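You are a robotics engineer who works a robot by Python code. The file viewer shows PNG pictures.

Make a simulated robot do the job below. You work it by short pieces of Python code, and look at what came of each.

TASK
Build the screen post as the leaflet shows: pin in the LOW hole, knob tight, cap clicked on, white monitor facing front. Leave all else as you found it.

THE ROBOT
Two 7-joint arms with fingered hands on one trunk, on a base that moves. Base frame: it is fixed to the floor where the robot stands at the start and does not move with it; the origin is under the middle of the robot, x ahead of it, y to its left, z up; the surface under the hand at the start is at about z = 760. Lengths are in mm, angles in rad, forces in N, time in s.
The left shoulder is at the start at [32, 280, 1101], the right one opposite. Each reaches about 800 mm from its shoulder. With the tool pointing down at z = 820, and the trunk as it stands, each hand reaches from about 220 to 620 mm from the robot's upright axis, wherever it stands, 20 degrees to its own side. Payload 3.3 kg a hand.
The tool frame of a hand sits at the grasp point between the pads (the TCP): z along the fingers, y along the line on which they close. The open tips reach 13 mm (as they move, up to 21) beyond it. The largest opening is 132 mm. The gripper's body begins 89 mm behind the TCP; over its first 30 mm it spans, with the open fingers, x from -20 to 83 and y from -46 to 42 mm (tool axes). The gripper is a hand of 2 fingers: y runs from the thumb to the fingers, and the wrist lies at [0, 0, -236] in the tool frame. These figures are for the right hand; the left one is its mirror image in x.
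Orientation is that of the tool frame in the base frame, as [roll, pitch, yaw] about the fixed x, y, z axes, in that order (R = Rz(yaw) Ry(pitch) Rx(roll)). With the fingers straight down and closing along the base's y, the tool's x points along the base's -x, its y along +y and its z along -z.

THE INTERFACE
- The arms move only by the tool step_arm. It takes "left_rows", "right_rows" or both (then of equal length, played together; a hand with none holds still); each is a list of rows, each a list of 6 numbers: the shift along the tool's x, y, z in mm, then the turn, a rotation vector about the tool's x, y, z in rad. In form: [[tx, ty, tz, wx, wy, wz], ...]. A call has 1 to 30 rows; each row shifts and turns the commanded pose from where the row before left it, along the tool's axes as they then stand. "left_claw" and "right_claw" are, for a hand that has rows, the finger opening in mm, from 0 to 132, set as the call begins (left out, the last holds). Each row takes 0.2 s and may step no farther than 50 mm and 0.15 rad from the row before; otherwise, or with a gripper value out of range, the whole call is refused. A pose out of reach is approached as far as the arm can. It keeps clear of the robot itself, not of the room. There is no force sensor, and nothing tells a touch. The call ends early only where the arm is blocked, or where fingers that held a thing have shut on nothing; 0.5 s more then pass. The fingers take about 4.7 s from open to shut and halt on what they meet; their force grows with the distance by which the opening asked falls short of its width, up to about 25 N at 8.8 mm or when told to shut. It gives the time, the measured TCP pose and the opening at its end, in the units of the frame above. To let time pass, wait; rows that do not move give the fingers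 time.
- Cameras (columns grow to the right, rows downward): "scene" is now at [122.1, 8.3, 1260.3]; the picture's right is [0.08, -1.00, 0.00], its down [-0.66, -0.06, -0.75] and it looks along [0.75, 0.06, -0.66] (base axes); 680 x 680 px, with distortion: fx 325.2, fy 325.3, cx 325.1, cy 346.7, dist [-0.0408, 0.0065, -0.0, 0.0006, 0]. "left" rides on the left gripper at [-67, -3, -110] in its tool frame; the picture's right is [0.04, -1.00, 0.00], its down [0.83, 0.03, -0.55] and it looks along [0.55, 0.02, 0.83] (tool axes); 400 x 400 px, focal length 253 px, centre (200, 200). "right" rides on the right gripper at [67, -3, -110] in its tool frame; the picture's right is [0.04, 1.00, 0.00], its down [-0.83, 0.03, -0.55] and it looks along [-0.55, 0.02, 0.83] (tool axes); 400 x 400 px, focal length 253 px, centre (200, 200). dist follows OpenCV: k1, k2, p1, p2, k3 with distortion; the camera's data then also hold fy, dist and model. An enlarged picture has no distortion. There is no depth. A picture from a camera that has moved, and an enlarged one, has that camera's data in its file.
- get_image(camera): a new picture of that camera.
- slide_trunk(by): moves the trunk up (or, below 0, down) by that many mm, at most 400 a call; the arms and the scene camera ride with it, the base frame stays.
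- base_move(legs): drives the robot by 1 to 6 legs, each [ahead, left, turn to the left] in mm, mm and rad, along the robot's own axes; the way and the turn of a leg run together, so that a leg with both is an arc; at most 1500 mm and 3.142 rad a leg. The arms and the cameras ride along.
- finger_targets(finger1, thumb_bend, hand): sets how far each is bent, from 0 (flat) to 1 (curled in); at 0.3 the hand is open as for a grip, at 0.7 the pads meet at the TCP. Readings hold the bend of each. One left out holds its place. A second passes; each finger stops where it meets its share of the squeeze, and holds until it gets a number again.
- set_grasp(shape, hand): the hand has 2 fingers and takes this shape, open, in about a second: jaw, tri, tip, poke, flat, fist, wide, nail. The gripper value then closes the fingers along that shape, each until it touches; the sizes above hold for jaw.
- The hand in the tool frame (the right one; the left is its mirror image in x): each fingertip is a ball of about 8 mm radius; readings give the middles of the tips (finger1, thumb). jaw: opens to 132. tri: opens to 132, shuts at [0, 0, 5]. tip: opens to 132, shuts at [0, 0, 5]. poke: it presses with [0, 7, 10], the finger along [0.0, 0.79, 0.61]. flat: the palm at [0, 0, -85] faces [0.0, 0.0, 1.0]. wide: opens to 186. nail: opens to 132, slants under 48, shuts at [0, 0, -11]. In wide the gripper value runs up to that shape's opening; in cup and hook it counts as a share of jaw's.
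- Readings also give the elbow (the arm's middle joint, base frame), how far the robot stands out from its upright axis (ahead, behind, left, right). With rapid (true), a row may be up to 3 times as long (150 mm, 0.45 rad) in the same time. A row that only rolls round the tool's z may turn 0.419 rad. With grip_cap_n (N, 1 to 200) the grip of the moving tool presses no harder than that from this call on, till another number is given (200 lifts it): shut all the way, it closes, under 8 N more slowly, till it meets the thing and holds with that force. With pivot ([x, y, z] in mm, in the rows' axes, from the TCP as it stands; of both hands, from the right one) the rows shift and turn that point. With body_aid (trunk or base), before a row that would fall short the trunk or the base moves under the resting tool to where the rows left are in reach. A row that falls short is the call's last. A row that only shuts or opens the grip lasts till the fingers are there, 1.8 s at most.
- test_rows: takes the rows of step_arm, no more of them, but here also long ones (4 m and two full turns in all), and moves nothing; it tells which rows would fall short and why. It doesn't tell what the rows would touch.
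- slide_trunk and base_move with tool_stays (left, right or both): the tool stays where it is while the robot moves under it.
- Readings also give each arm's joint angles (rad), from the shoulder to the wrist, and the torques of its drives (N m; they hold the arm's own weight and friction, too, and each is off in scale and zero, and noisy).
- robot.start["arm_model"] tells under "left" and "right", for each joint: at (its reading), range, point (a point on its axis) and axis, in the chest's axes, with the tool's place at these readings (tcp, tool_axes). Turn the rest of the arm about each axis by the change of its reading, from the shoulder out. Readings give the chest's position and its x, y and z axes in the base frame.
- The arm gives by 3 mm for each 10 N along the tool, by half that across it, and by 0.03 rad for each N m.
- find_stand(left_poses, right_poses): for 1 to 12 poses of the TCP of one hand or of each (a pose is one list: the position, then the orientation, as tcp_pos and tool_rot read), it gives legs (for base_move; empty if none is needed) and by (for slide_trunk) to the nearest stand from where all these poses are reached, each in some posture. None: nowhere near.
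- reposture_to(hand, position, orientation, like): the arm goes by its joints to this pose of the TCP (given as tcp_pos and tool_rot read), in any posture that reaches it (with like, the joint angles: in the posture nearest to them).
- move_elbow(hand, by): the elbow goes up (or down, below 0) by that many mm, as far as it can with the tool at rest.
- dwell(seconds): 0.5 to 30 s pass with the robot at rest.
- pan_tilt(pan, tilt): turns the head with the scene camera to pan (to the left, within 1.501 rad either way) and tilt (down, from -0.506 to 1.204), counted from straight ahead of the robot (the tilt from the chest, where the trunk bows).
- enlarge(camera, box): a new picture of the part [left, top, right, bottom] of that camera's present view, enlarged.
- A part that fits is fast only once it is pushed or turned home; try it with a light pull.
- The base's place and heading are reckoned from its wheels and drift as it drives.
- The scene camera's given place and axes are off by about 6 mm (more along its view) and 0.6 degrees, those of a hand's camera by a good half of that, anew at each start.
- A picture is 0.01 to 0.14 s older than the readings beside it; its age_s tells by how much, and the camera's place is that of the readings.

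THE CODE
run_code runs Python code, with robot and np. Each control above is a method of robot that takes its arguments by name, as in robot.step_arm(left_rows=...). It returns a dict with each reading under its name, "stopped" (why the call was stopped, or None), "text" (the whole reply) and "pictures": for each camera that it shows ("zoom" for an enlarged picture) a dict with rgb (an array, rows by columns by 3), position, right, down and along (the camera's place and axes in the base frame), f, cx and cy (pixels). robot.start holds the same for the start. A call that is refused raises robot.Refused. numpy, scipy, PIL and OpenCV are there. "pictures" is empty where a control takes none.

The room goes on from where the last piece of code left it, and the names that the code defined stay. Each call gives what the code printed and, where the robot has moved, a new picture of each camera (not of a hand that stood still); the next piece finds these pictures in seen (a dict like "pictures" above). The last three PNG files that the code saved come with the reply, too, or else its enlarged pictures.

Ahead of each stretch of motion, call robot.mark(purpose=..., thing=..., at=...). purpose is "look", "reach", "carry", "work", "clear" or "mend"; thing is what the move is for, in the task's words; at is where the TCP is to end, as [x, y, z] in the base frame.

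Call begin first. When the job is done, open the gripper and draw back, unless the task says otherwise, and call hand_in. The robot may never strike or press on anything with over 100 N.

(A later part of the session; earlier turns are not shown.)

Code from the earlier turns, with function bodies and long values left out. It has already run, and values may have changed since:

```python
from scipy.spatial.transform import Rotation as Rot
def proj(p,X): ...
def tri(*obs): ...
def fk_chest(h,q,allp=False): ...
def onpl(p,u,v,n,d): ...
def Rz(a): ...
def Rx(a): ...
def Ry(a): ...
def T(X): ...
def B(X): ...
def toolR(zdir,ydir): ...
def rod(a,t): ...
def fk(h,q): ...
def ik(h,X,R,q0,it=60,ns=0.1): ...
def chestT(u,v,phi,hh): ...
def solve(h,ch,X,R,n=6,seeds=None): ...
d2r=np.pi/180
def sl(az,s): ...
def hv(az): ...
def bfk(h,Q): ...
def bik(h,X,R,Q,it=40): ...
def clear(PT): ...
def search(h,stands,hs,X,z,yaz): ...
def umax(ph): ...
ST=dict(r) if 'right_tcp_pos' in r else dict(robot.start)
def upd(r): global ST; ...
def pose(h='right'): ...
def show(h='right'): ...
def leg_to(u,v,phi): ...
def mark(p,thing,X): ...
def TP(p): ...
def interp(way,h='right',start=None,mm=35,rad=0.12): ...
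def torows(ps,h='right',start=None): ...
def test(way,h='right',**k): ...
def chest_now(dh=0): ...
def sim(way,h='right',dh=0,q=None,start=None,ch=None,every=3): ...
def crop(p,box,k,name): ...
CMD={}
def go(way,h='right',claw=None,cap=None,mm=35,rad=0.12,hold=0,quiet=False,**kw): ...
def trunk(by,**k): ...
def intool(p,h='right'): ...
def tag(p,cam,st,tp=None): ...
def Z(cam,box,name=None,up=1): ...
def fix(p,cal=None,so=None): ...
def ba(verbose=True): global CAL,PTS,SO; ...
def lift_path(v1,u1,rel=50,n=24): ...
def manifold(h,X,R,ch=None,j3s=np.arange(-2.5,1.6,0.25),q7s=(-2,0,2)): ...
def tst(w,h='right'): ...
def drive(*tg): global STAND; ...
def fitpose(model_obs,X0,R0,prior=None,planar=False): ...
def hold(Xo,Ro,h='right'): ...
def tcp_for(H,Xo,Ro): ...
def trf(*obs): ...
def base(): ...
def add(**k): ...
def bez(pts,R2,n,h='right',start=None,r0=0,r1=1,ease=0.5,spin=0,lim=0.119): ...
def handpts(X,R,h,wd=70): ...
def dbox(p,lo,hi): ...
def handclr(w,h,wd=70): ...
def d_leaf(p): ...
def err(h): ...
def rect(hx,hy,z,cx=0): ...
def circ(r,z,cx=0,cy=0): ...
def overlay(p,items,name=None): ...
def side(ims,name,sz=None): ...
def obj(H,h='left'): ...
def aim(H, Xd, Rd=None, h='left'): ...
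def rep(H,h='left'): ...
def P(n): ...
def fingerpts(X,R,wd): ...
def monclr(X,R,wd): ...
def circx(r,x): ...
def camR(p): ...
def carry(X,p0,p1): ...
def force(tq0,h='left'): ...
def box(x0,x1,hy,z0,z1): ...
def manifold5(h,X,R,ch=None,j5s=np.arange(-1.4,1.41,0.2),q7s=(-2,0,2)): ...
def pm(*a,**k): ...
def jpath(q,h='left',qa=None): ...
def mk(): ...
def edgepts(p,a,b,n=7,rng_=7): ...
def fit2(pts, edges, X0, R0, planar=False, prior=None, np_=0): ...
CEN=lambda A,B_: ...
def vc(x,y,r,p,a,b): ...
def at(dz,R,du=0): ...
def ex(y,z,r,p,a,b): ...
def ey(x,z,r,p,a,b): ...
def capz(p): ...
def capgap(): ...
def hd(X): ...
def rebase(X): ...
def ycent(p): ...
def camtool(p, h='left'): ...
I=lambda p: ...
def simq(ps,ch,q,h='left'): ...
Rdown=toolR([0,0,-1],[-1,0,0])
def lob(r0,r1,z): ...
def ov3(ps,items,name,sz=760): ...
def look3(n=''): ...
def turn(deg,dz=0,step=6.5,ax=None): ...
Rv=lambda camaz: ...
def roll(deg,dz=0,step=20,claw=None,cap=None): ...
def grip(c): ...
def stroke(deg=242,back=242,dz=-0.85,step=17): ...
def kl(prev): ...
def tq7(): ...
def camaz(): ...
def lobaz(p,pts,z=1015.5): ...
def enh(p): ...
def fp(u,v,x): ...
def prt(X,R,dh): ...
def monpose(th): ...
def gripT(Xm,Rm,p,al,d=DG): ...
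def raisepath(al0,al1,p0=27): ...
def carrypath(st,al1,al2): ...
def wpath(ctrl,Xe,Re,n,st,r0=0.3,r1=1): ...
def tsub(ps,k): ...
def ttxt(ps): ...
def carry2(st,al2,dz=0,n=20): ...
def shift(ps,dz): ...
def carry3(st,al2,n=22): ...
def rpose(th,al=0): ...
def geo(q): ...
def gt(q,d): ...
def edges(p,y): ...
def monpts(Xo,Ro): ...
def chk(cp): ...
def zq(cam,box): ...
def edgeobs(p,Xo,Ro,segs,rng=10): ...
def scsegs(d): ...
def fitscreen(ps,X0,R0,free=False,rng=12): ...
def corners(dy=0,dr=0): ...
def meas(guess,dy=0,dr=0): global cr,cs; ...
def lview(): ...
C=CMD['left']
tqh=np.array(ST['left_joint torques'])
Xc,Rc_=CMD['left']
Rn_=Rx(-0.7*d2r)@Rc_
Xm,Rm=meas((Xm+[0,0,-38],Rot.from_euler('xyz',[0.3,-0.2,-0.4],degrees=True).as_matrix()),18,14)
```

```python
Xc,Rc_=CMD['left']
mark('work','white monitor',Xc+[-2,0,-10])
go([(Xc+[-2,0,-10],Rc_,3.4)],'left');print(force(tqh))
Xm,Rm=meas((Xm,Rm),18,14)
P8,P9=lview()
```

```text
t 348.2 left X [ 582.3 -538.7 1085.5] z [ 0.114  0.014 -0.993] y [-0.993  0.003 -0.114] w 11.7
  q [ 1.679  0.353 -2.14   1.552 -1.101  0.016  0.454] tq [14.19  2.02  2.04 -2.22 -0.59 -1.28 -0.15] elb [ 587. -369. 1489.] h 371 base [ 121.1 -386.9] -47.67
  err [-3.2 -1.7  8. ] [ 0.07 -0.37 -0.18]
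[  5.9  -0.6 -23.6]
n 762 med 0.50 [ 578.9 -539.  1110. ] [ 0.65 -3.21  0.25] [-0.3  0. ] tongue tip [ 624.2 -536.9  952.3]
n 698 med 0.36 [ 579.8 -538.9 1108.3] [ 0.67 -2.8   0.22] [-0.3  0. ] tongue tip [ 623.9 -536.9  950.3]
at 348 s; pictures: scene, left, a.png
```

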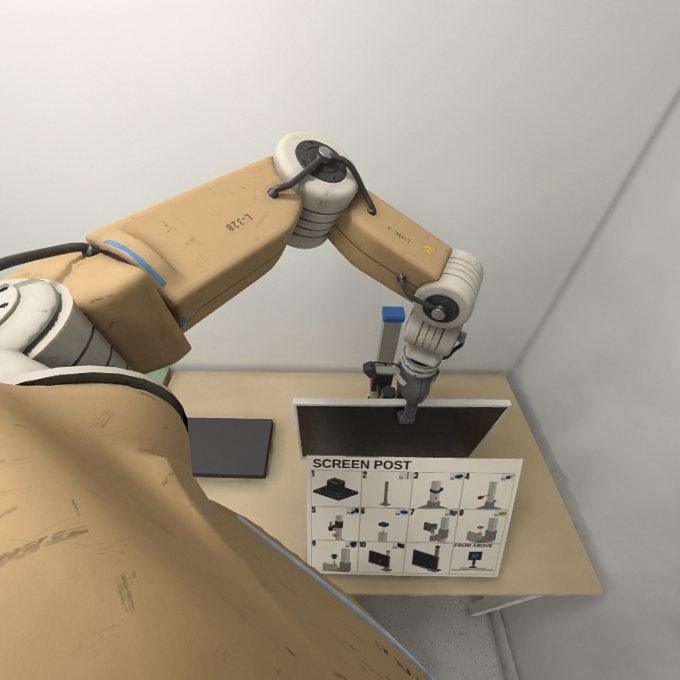

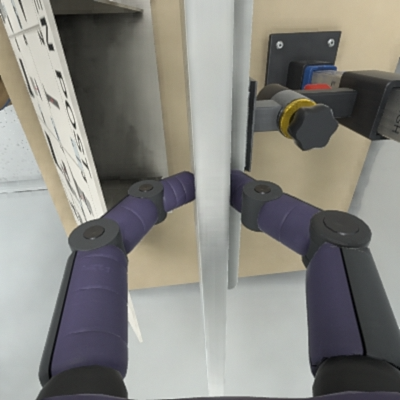

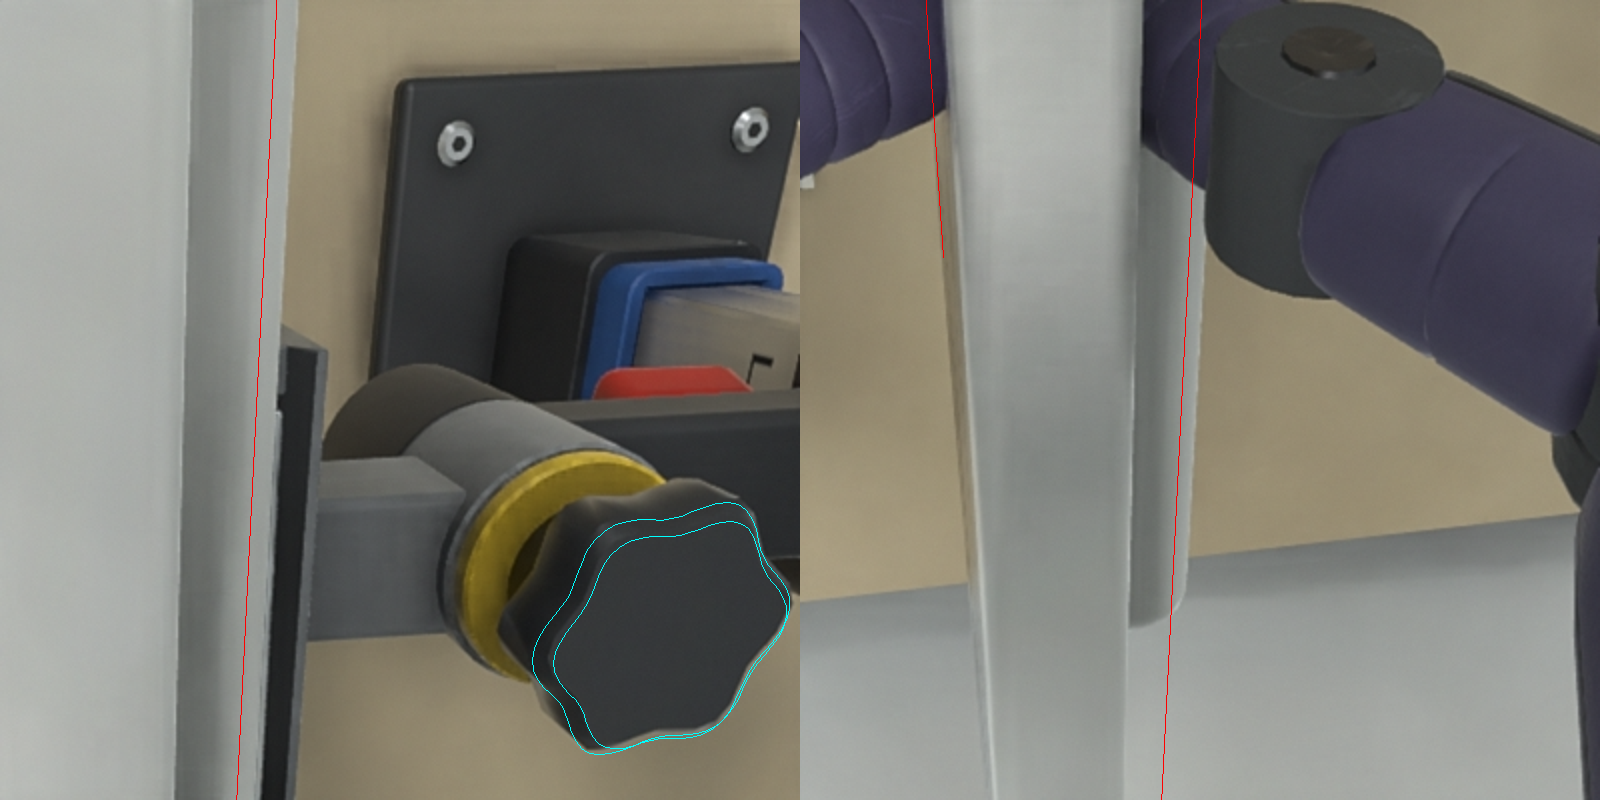

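```python
Xc,Rc_=CMD['left']
Xr=Xc+[-2,-0.5,5]
Xf=np.array([600,-515,1165.])
w=bez([Xr+[-5,0,50],Xf],Rx(-6*d2r)@Ry(2*d2r)@Rdown,6,'left',start=(Xr,Rc_),r0=0.3)
t=ttxt([(Xr,Rc_)]+[c[:2] for c in w]);print(t)
if 'every' in t:
    mark('clear','white monitor',Xf)
    go([(Xr,Rc_,5)],'left',quiet=True);grip(46);go(w,'left')
    F1=Z('left',[140,40,300,200],'a.png',2)
    cs,cr=corners(18,14);Xm,Rm,_=fitscreen(cs+cr,Xm,Rm,rng=14);Xm,Rm,_=fitscreen(cs+cr,Xm,Rm,rng=6)
    F2=Z('scene',[275,285,545,555],'b.png')
```

```text
every row is in reach
  err [-1.5 -1.7  3.5] [ 0.07 -0.26 -0.17]
t 351.9 left X [ 599.3 -514.1 1164.8] z [-0.034 -0.104 -0.994] y [-0.999  0.007  0.033] w 46.2
  q [ 1.874  0.646 -2.072  1.745 -1.108  0.178  0.344] tq [13.09 -1.    5.2  -0.42  0.14 -0.03 -0.07] elb [ 615. -282. 1533.] h 369 base [ 121.1 -387. ] -47.67
  err [-0.7  0.9 -0.2] [ 0.04 -0.07 -0.18]
n 723 med 0.21 [ 579.1 -537.4 1106.1] [ 0.42 -3.15 -0.47] [-0.6 -0. ] tongue tip [ 624.3 -536.6  948.3]
n 698 med 0.21 [ 579.1 -537.3 1106.1] [ 0.42 -3.18 -0.49] [-0.6 -0. ] tongue tip [ 624.4 -536.6  948.4]
at 352 s; pictures: scene, left, a.png, b.png
```

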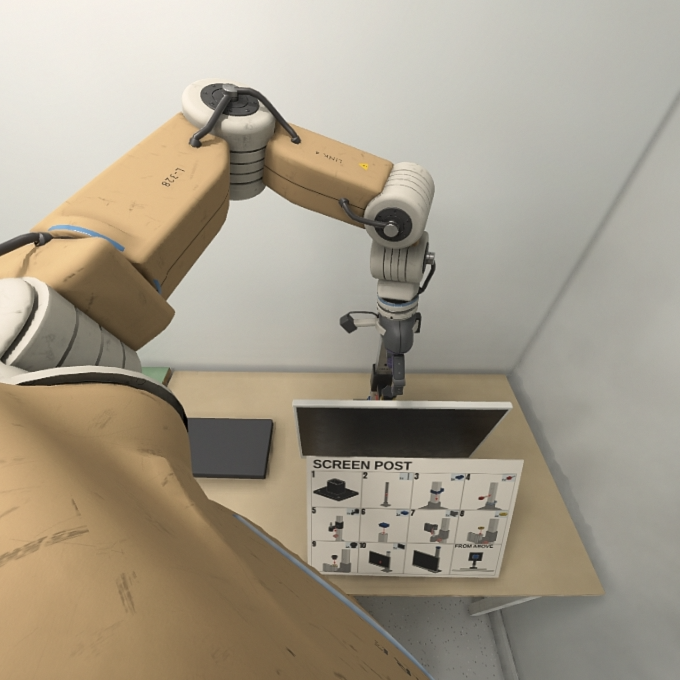

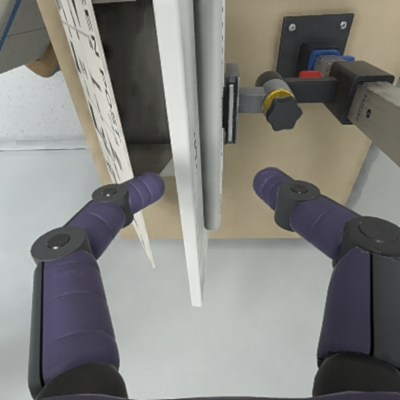

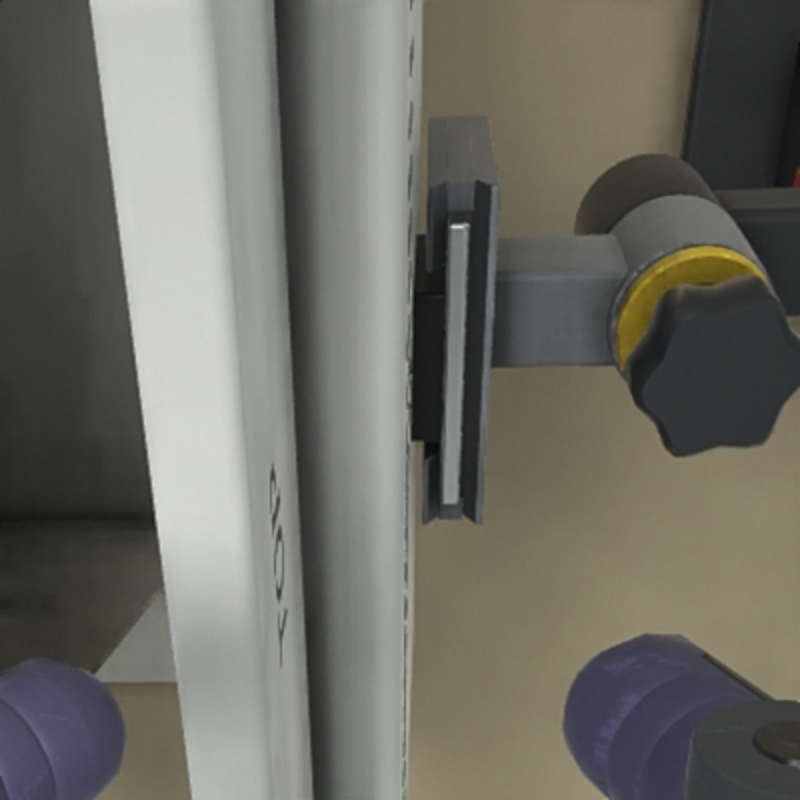

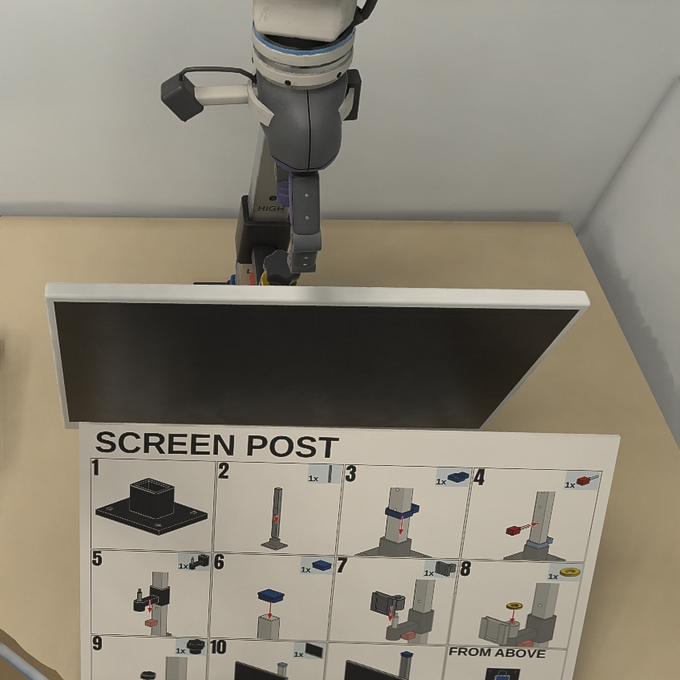

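```python
F3=Z('left',[265,10,400,145],'c.png',2)
Xc,Rc_=CMD['left']
for Xf,Rf in (([505,-545,1215],Rx(-22*d2r)@Ry(-4*d2r)@Rdown),([545,-520,1225],Rx(-22*d2r)@Rdown),([590,-500,1225],Rx(-20*d2r)@Rdown)):
    w=bez([np.array(Xf,float)],Rf,6,'left');q=sim(w,'left',every=5)
    if tst(w,'left'):
        mark('clear','white monitor',Xf);go(w,'left',claw=80);break
F4=Z('right',[120,60,330,270],'a.png',2)
F5=Z('scene',[330,285,470,425],'b.png')
```

```text
0 [ 589. -519. 1171.] [ 1.83  0.67 -1.97  1.78 -1.16  0.12  0.37] e0.0 elb [ 619. -282. 1523.] clr 284
5 [ 505. -545. 1215.] [ 1.89  0.65 -1.85  2.25 -1.14 -0.19  0.85] e0.0 elb [ 614. -286. 1542.] clr 307
every row is in reach
t 353.5 left X [ 506.  -545.2 1214.9] z [ 0.068 -0.374 -0.925] y [-0.998 -0.025 -0.064] w 78.8
  q [ 1.939  0.637 -1.911  2.269 -1.1   -0.187  0.871] tq [11.14 -1.27  4.33 -0.21  0.4  -0.3  -0.02] elb [ 611. -284. 1554.] h 370 base [ 121.1 -387. ] -47.67
  err [ 1.  -0.2 -0.1] [-0.    0.06 -0.04]
at 353 s; pictures: scene, left, c.png, a.png, b.png
```

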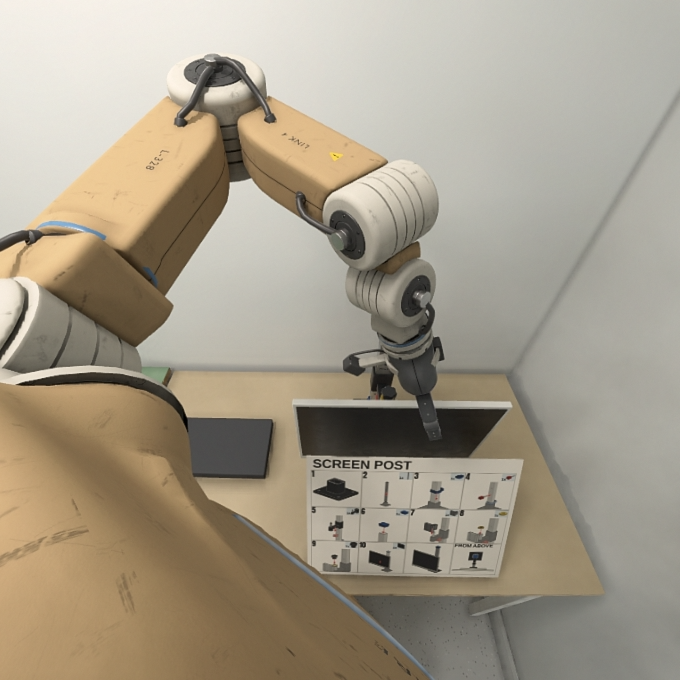

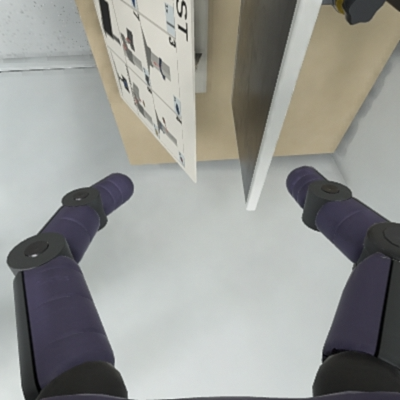

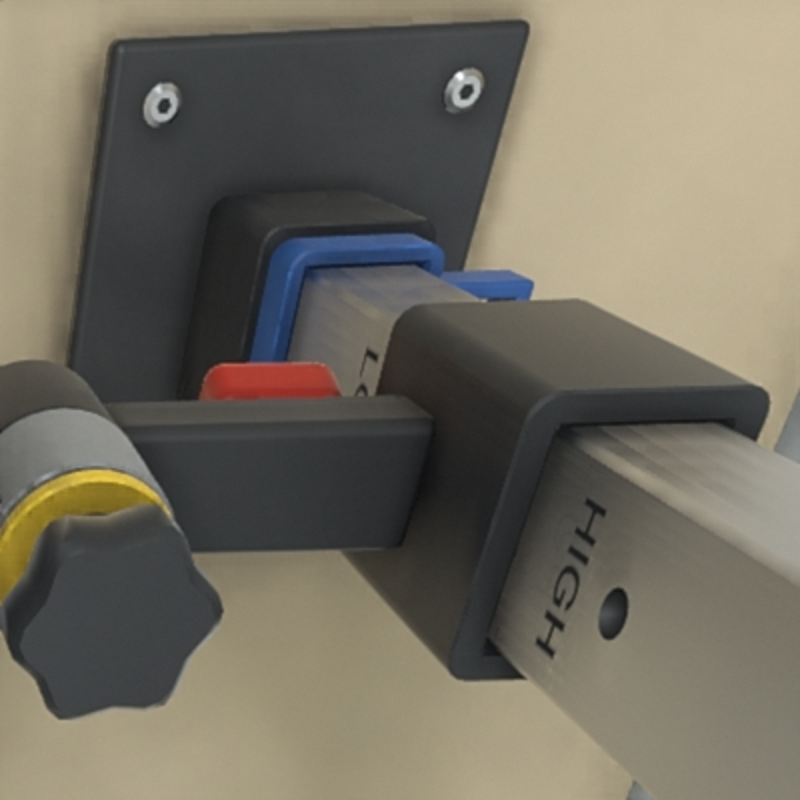

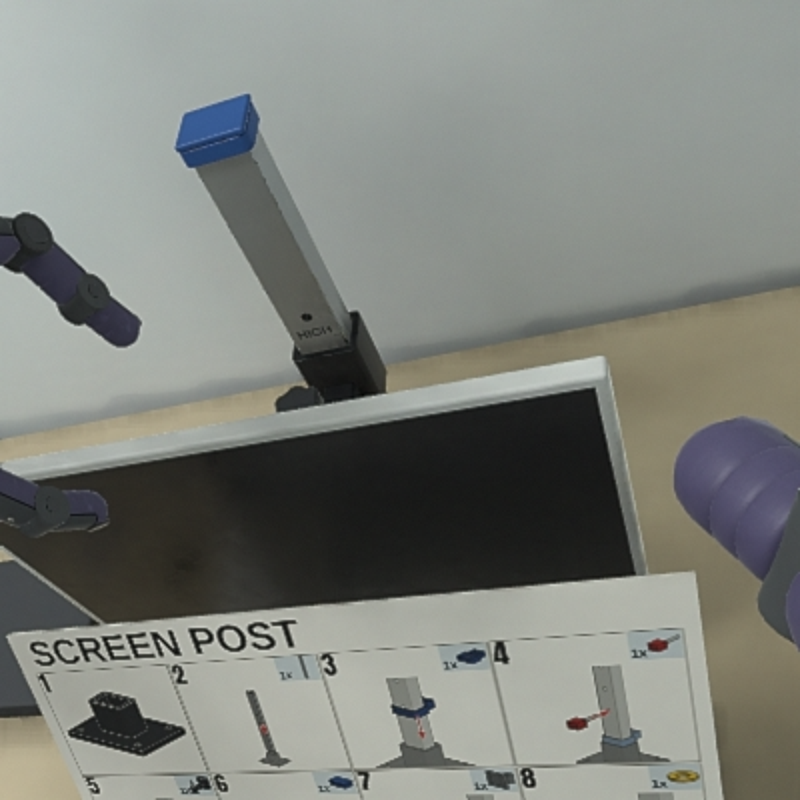

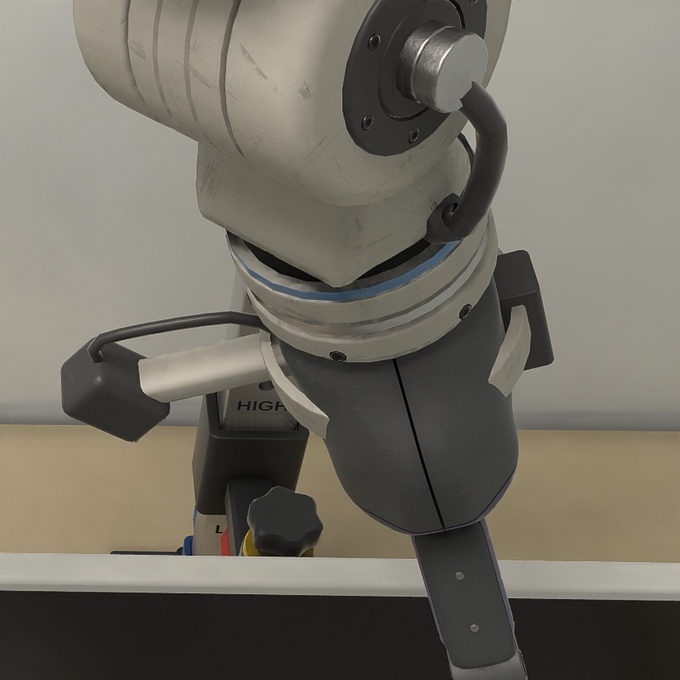

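Request:
hand_in()

```text
Handed in.
```

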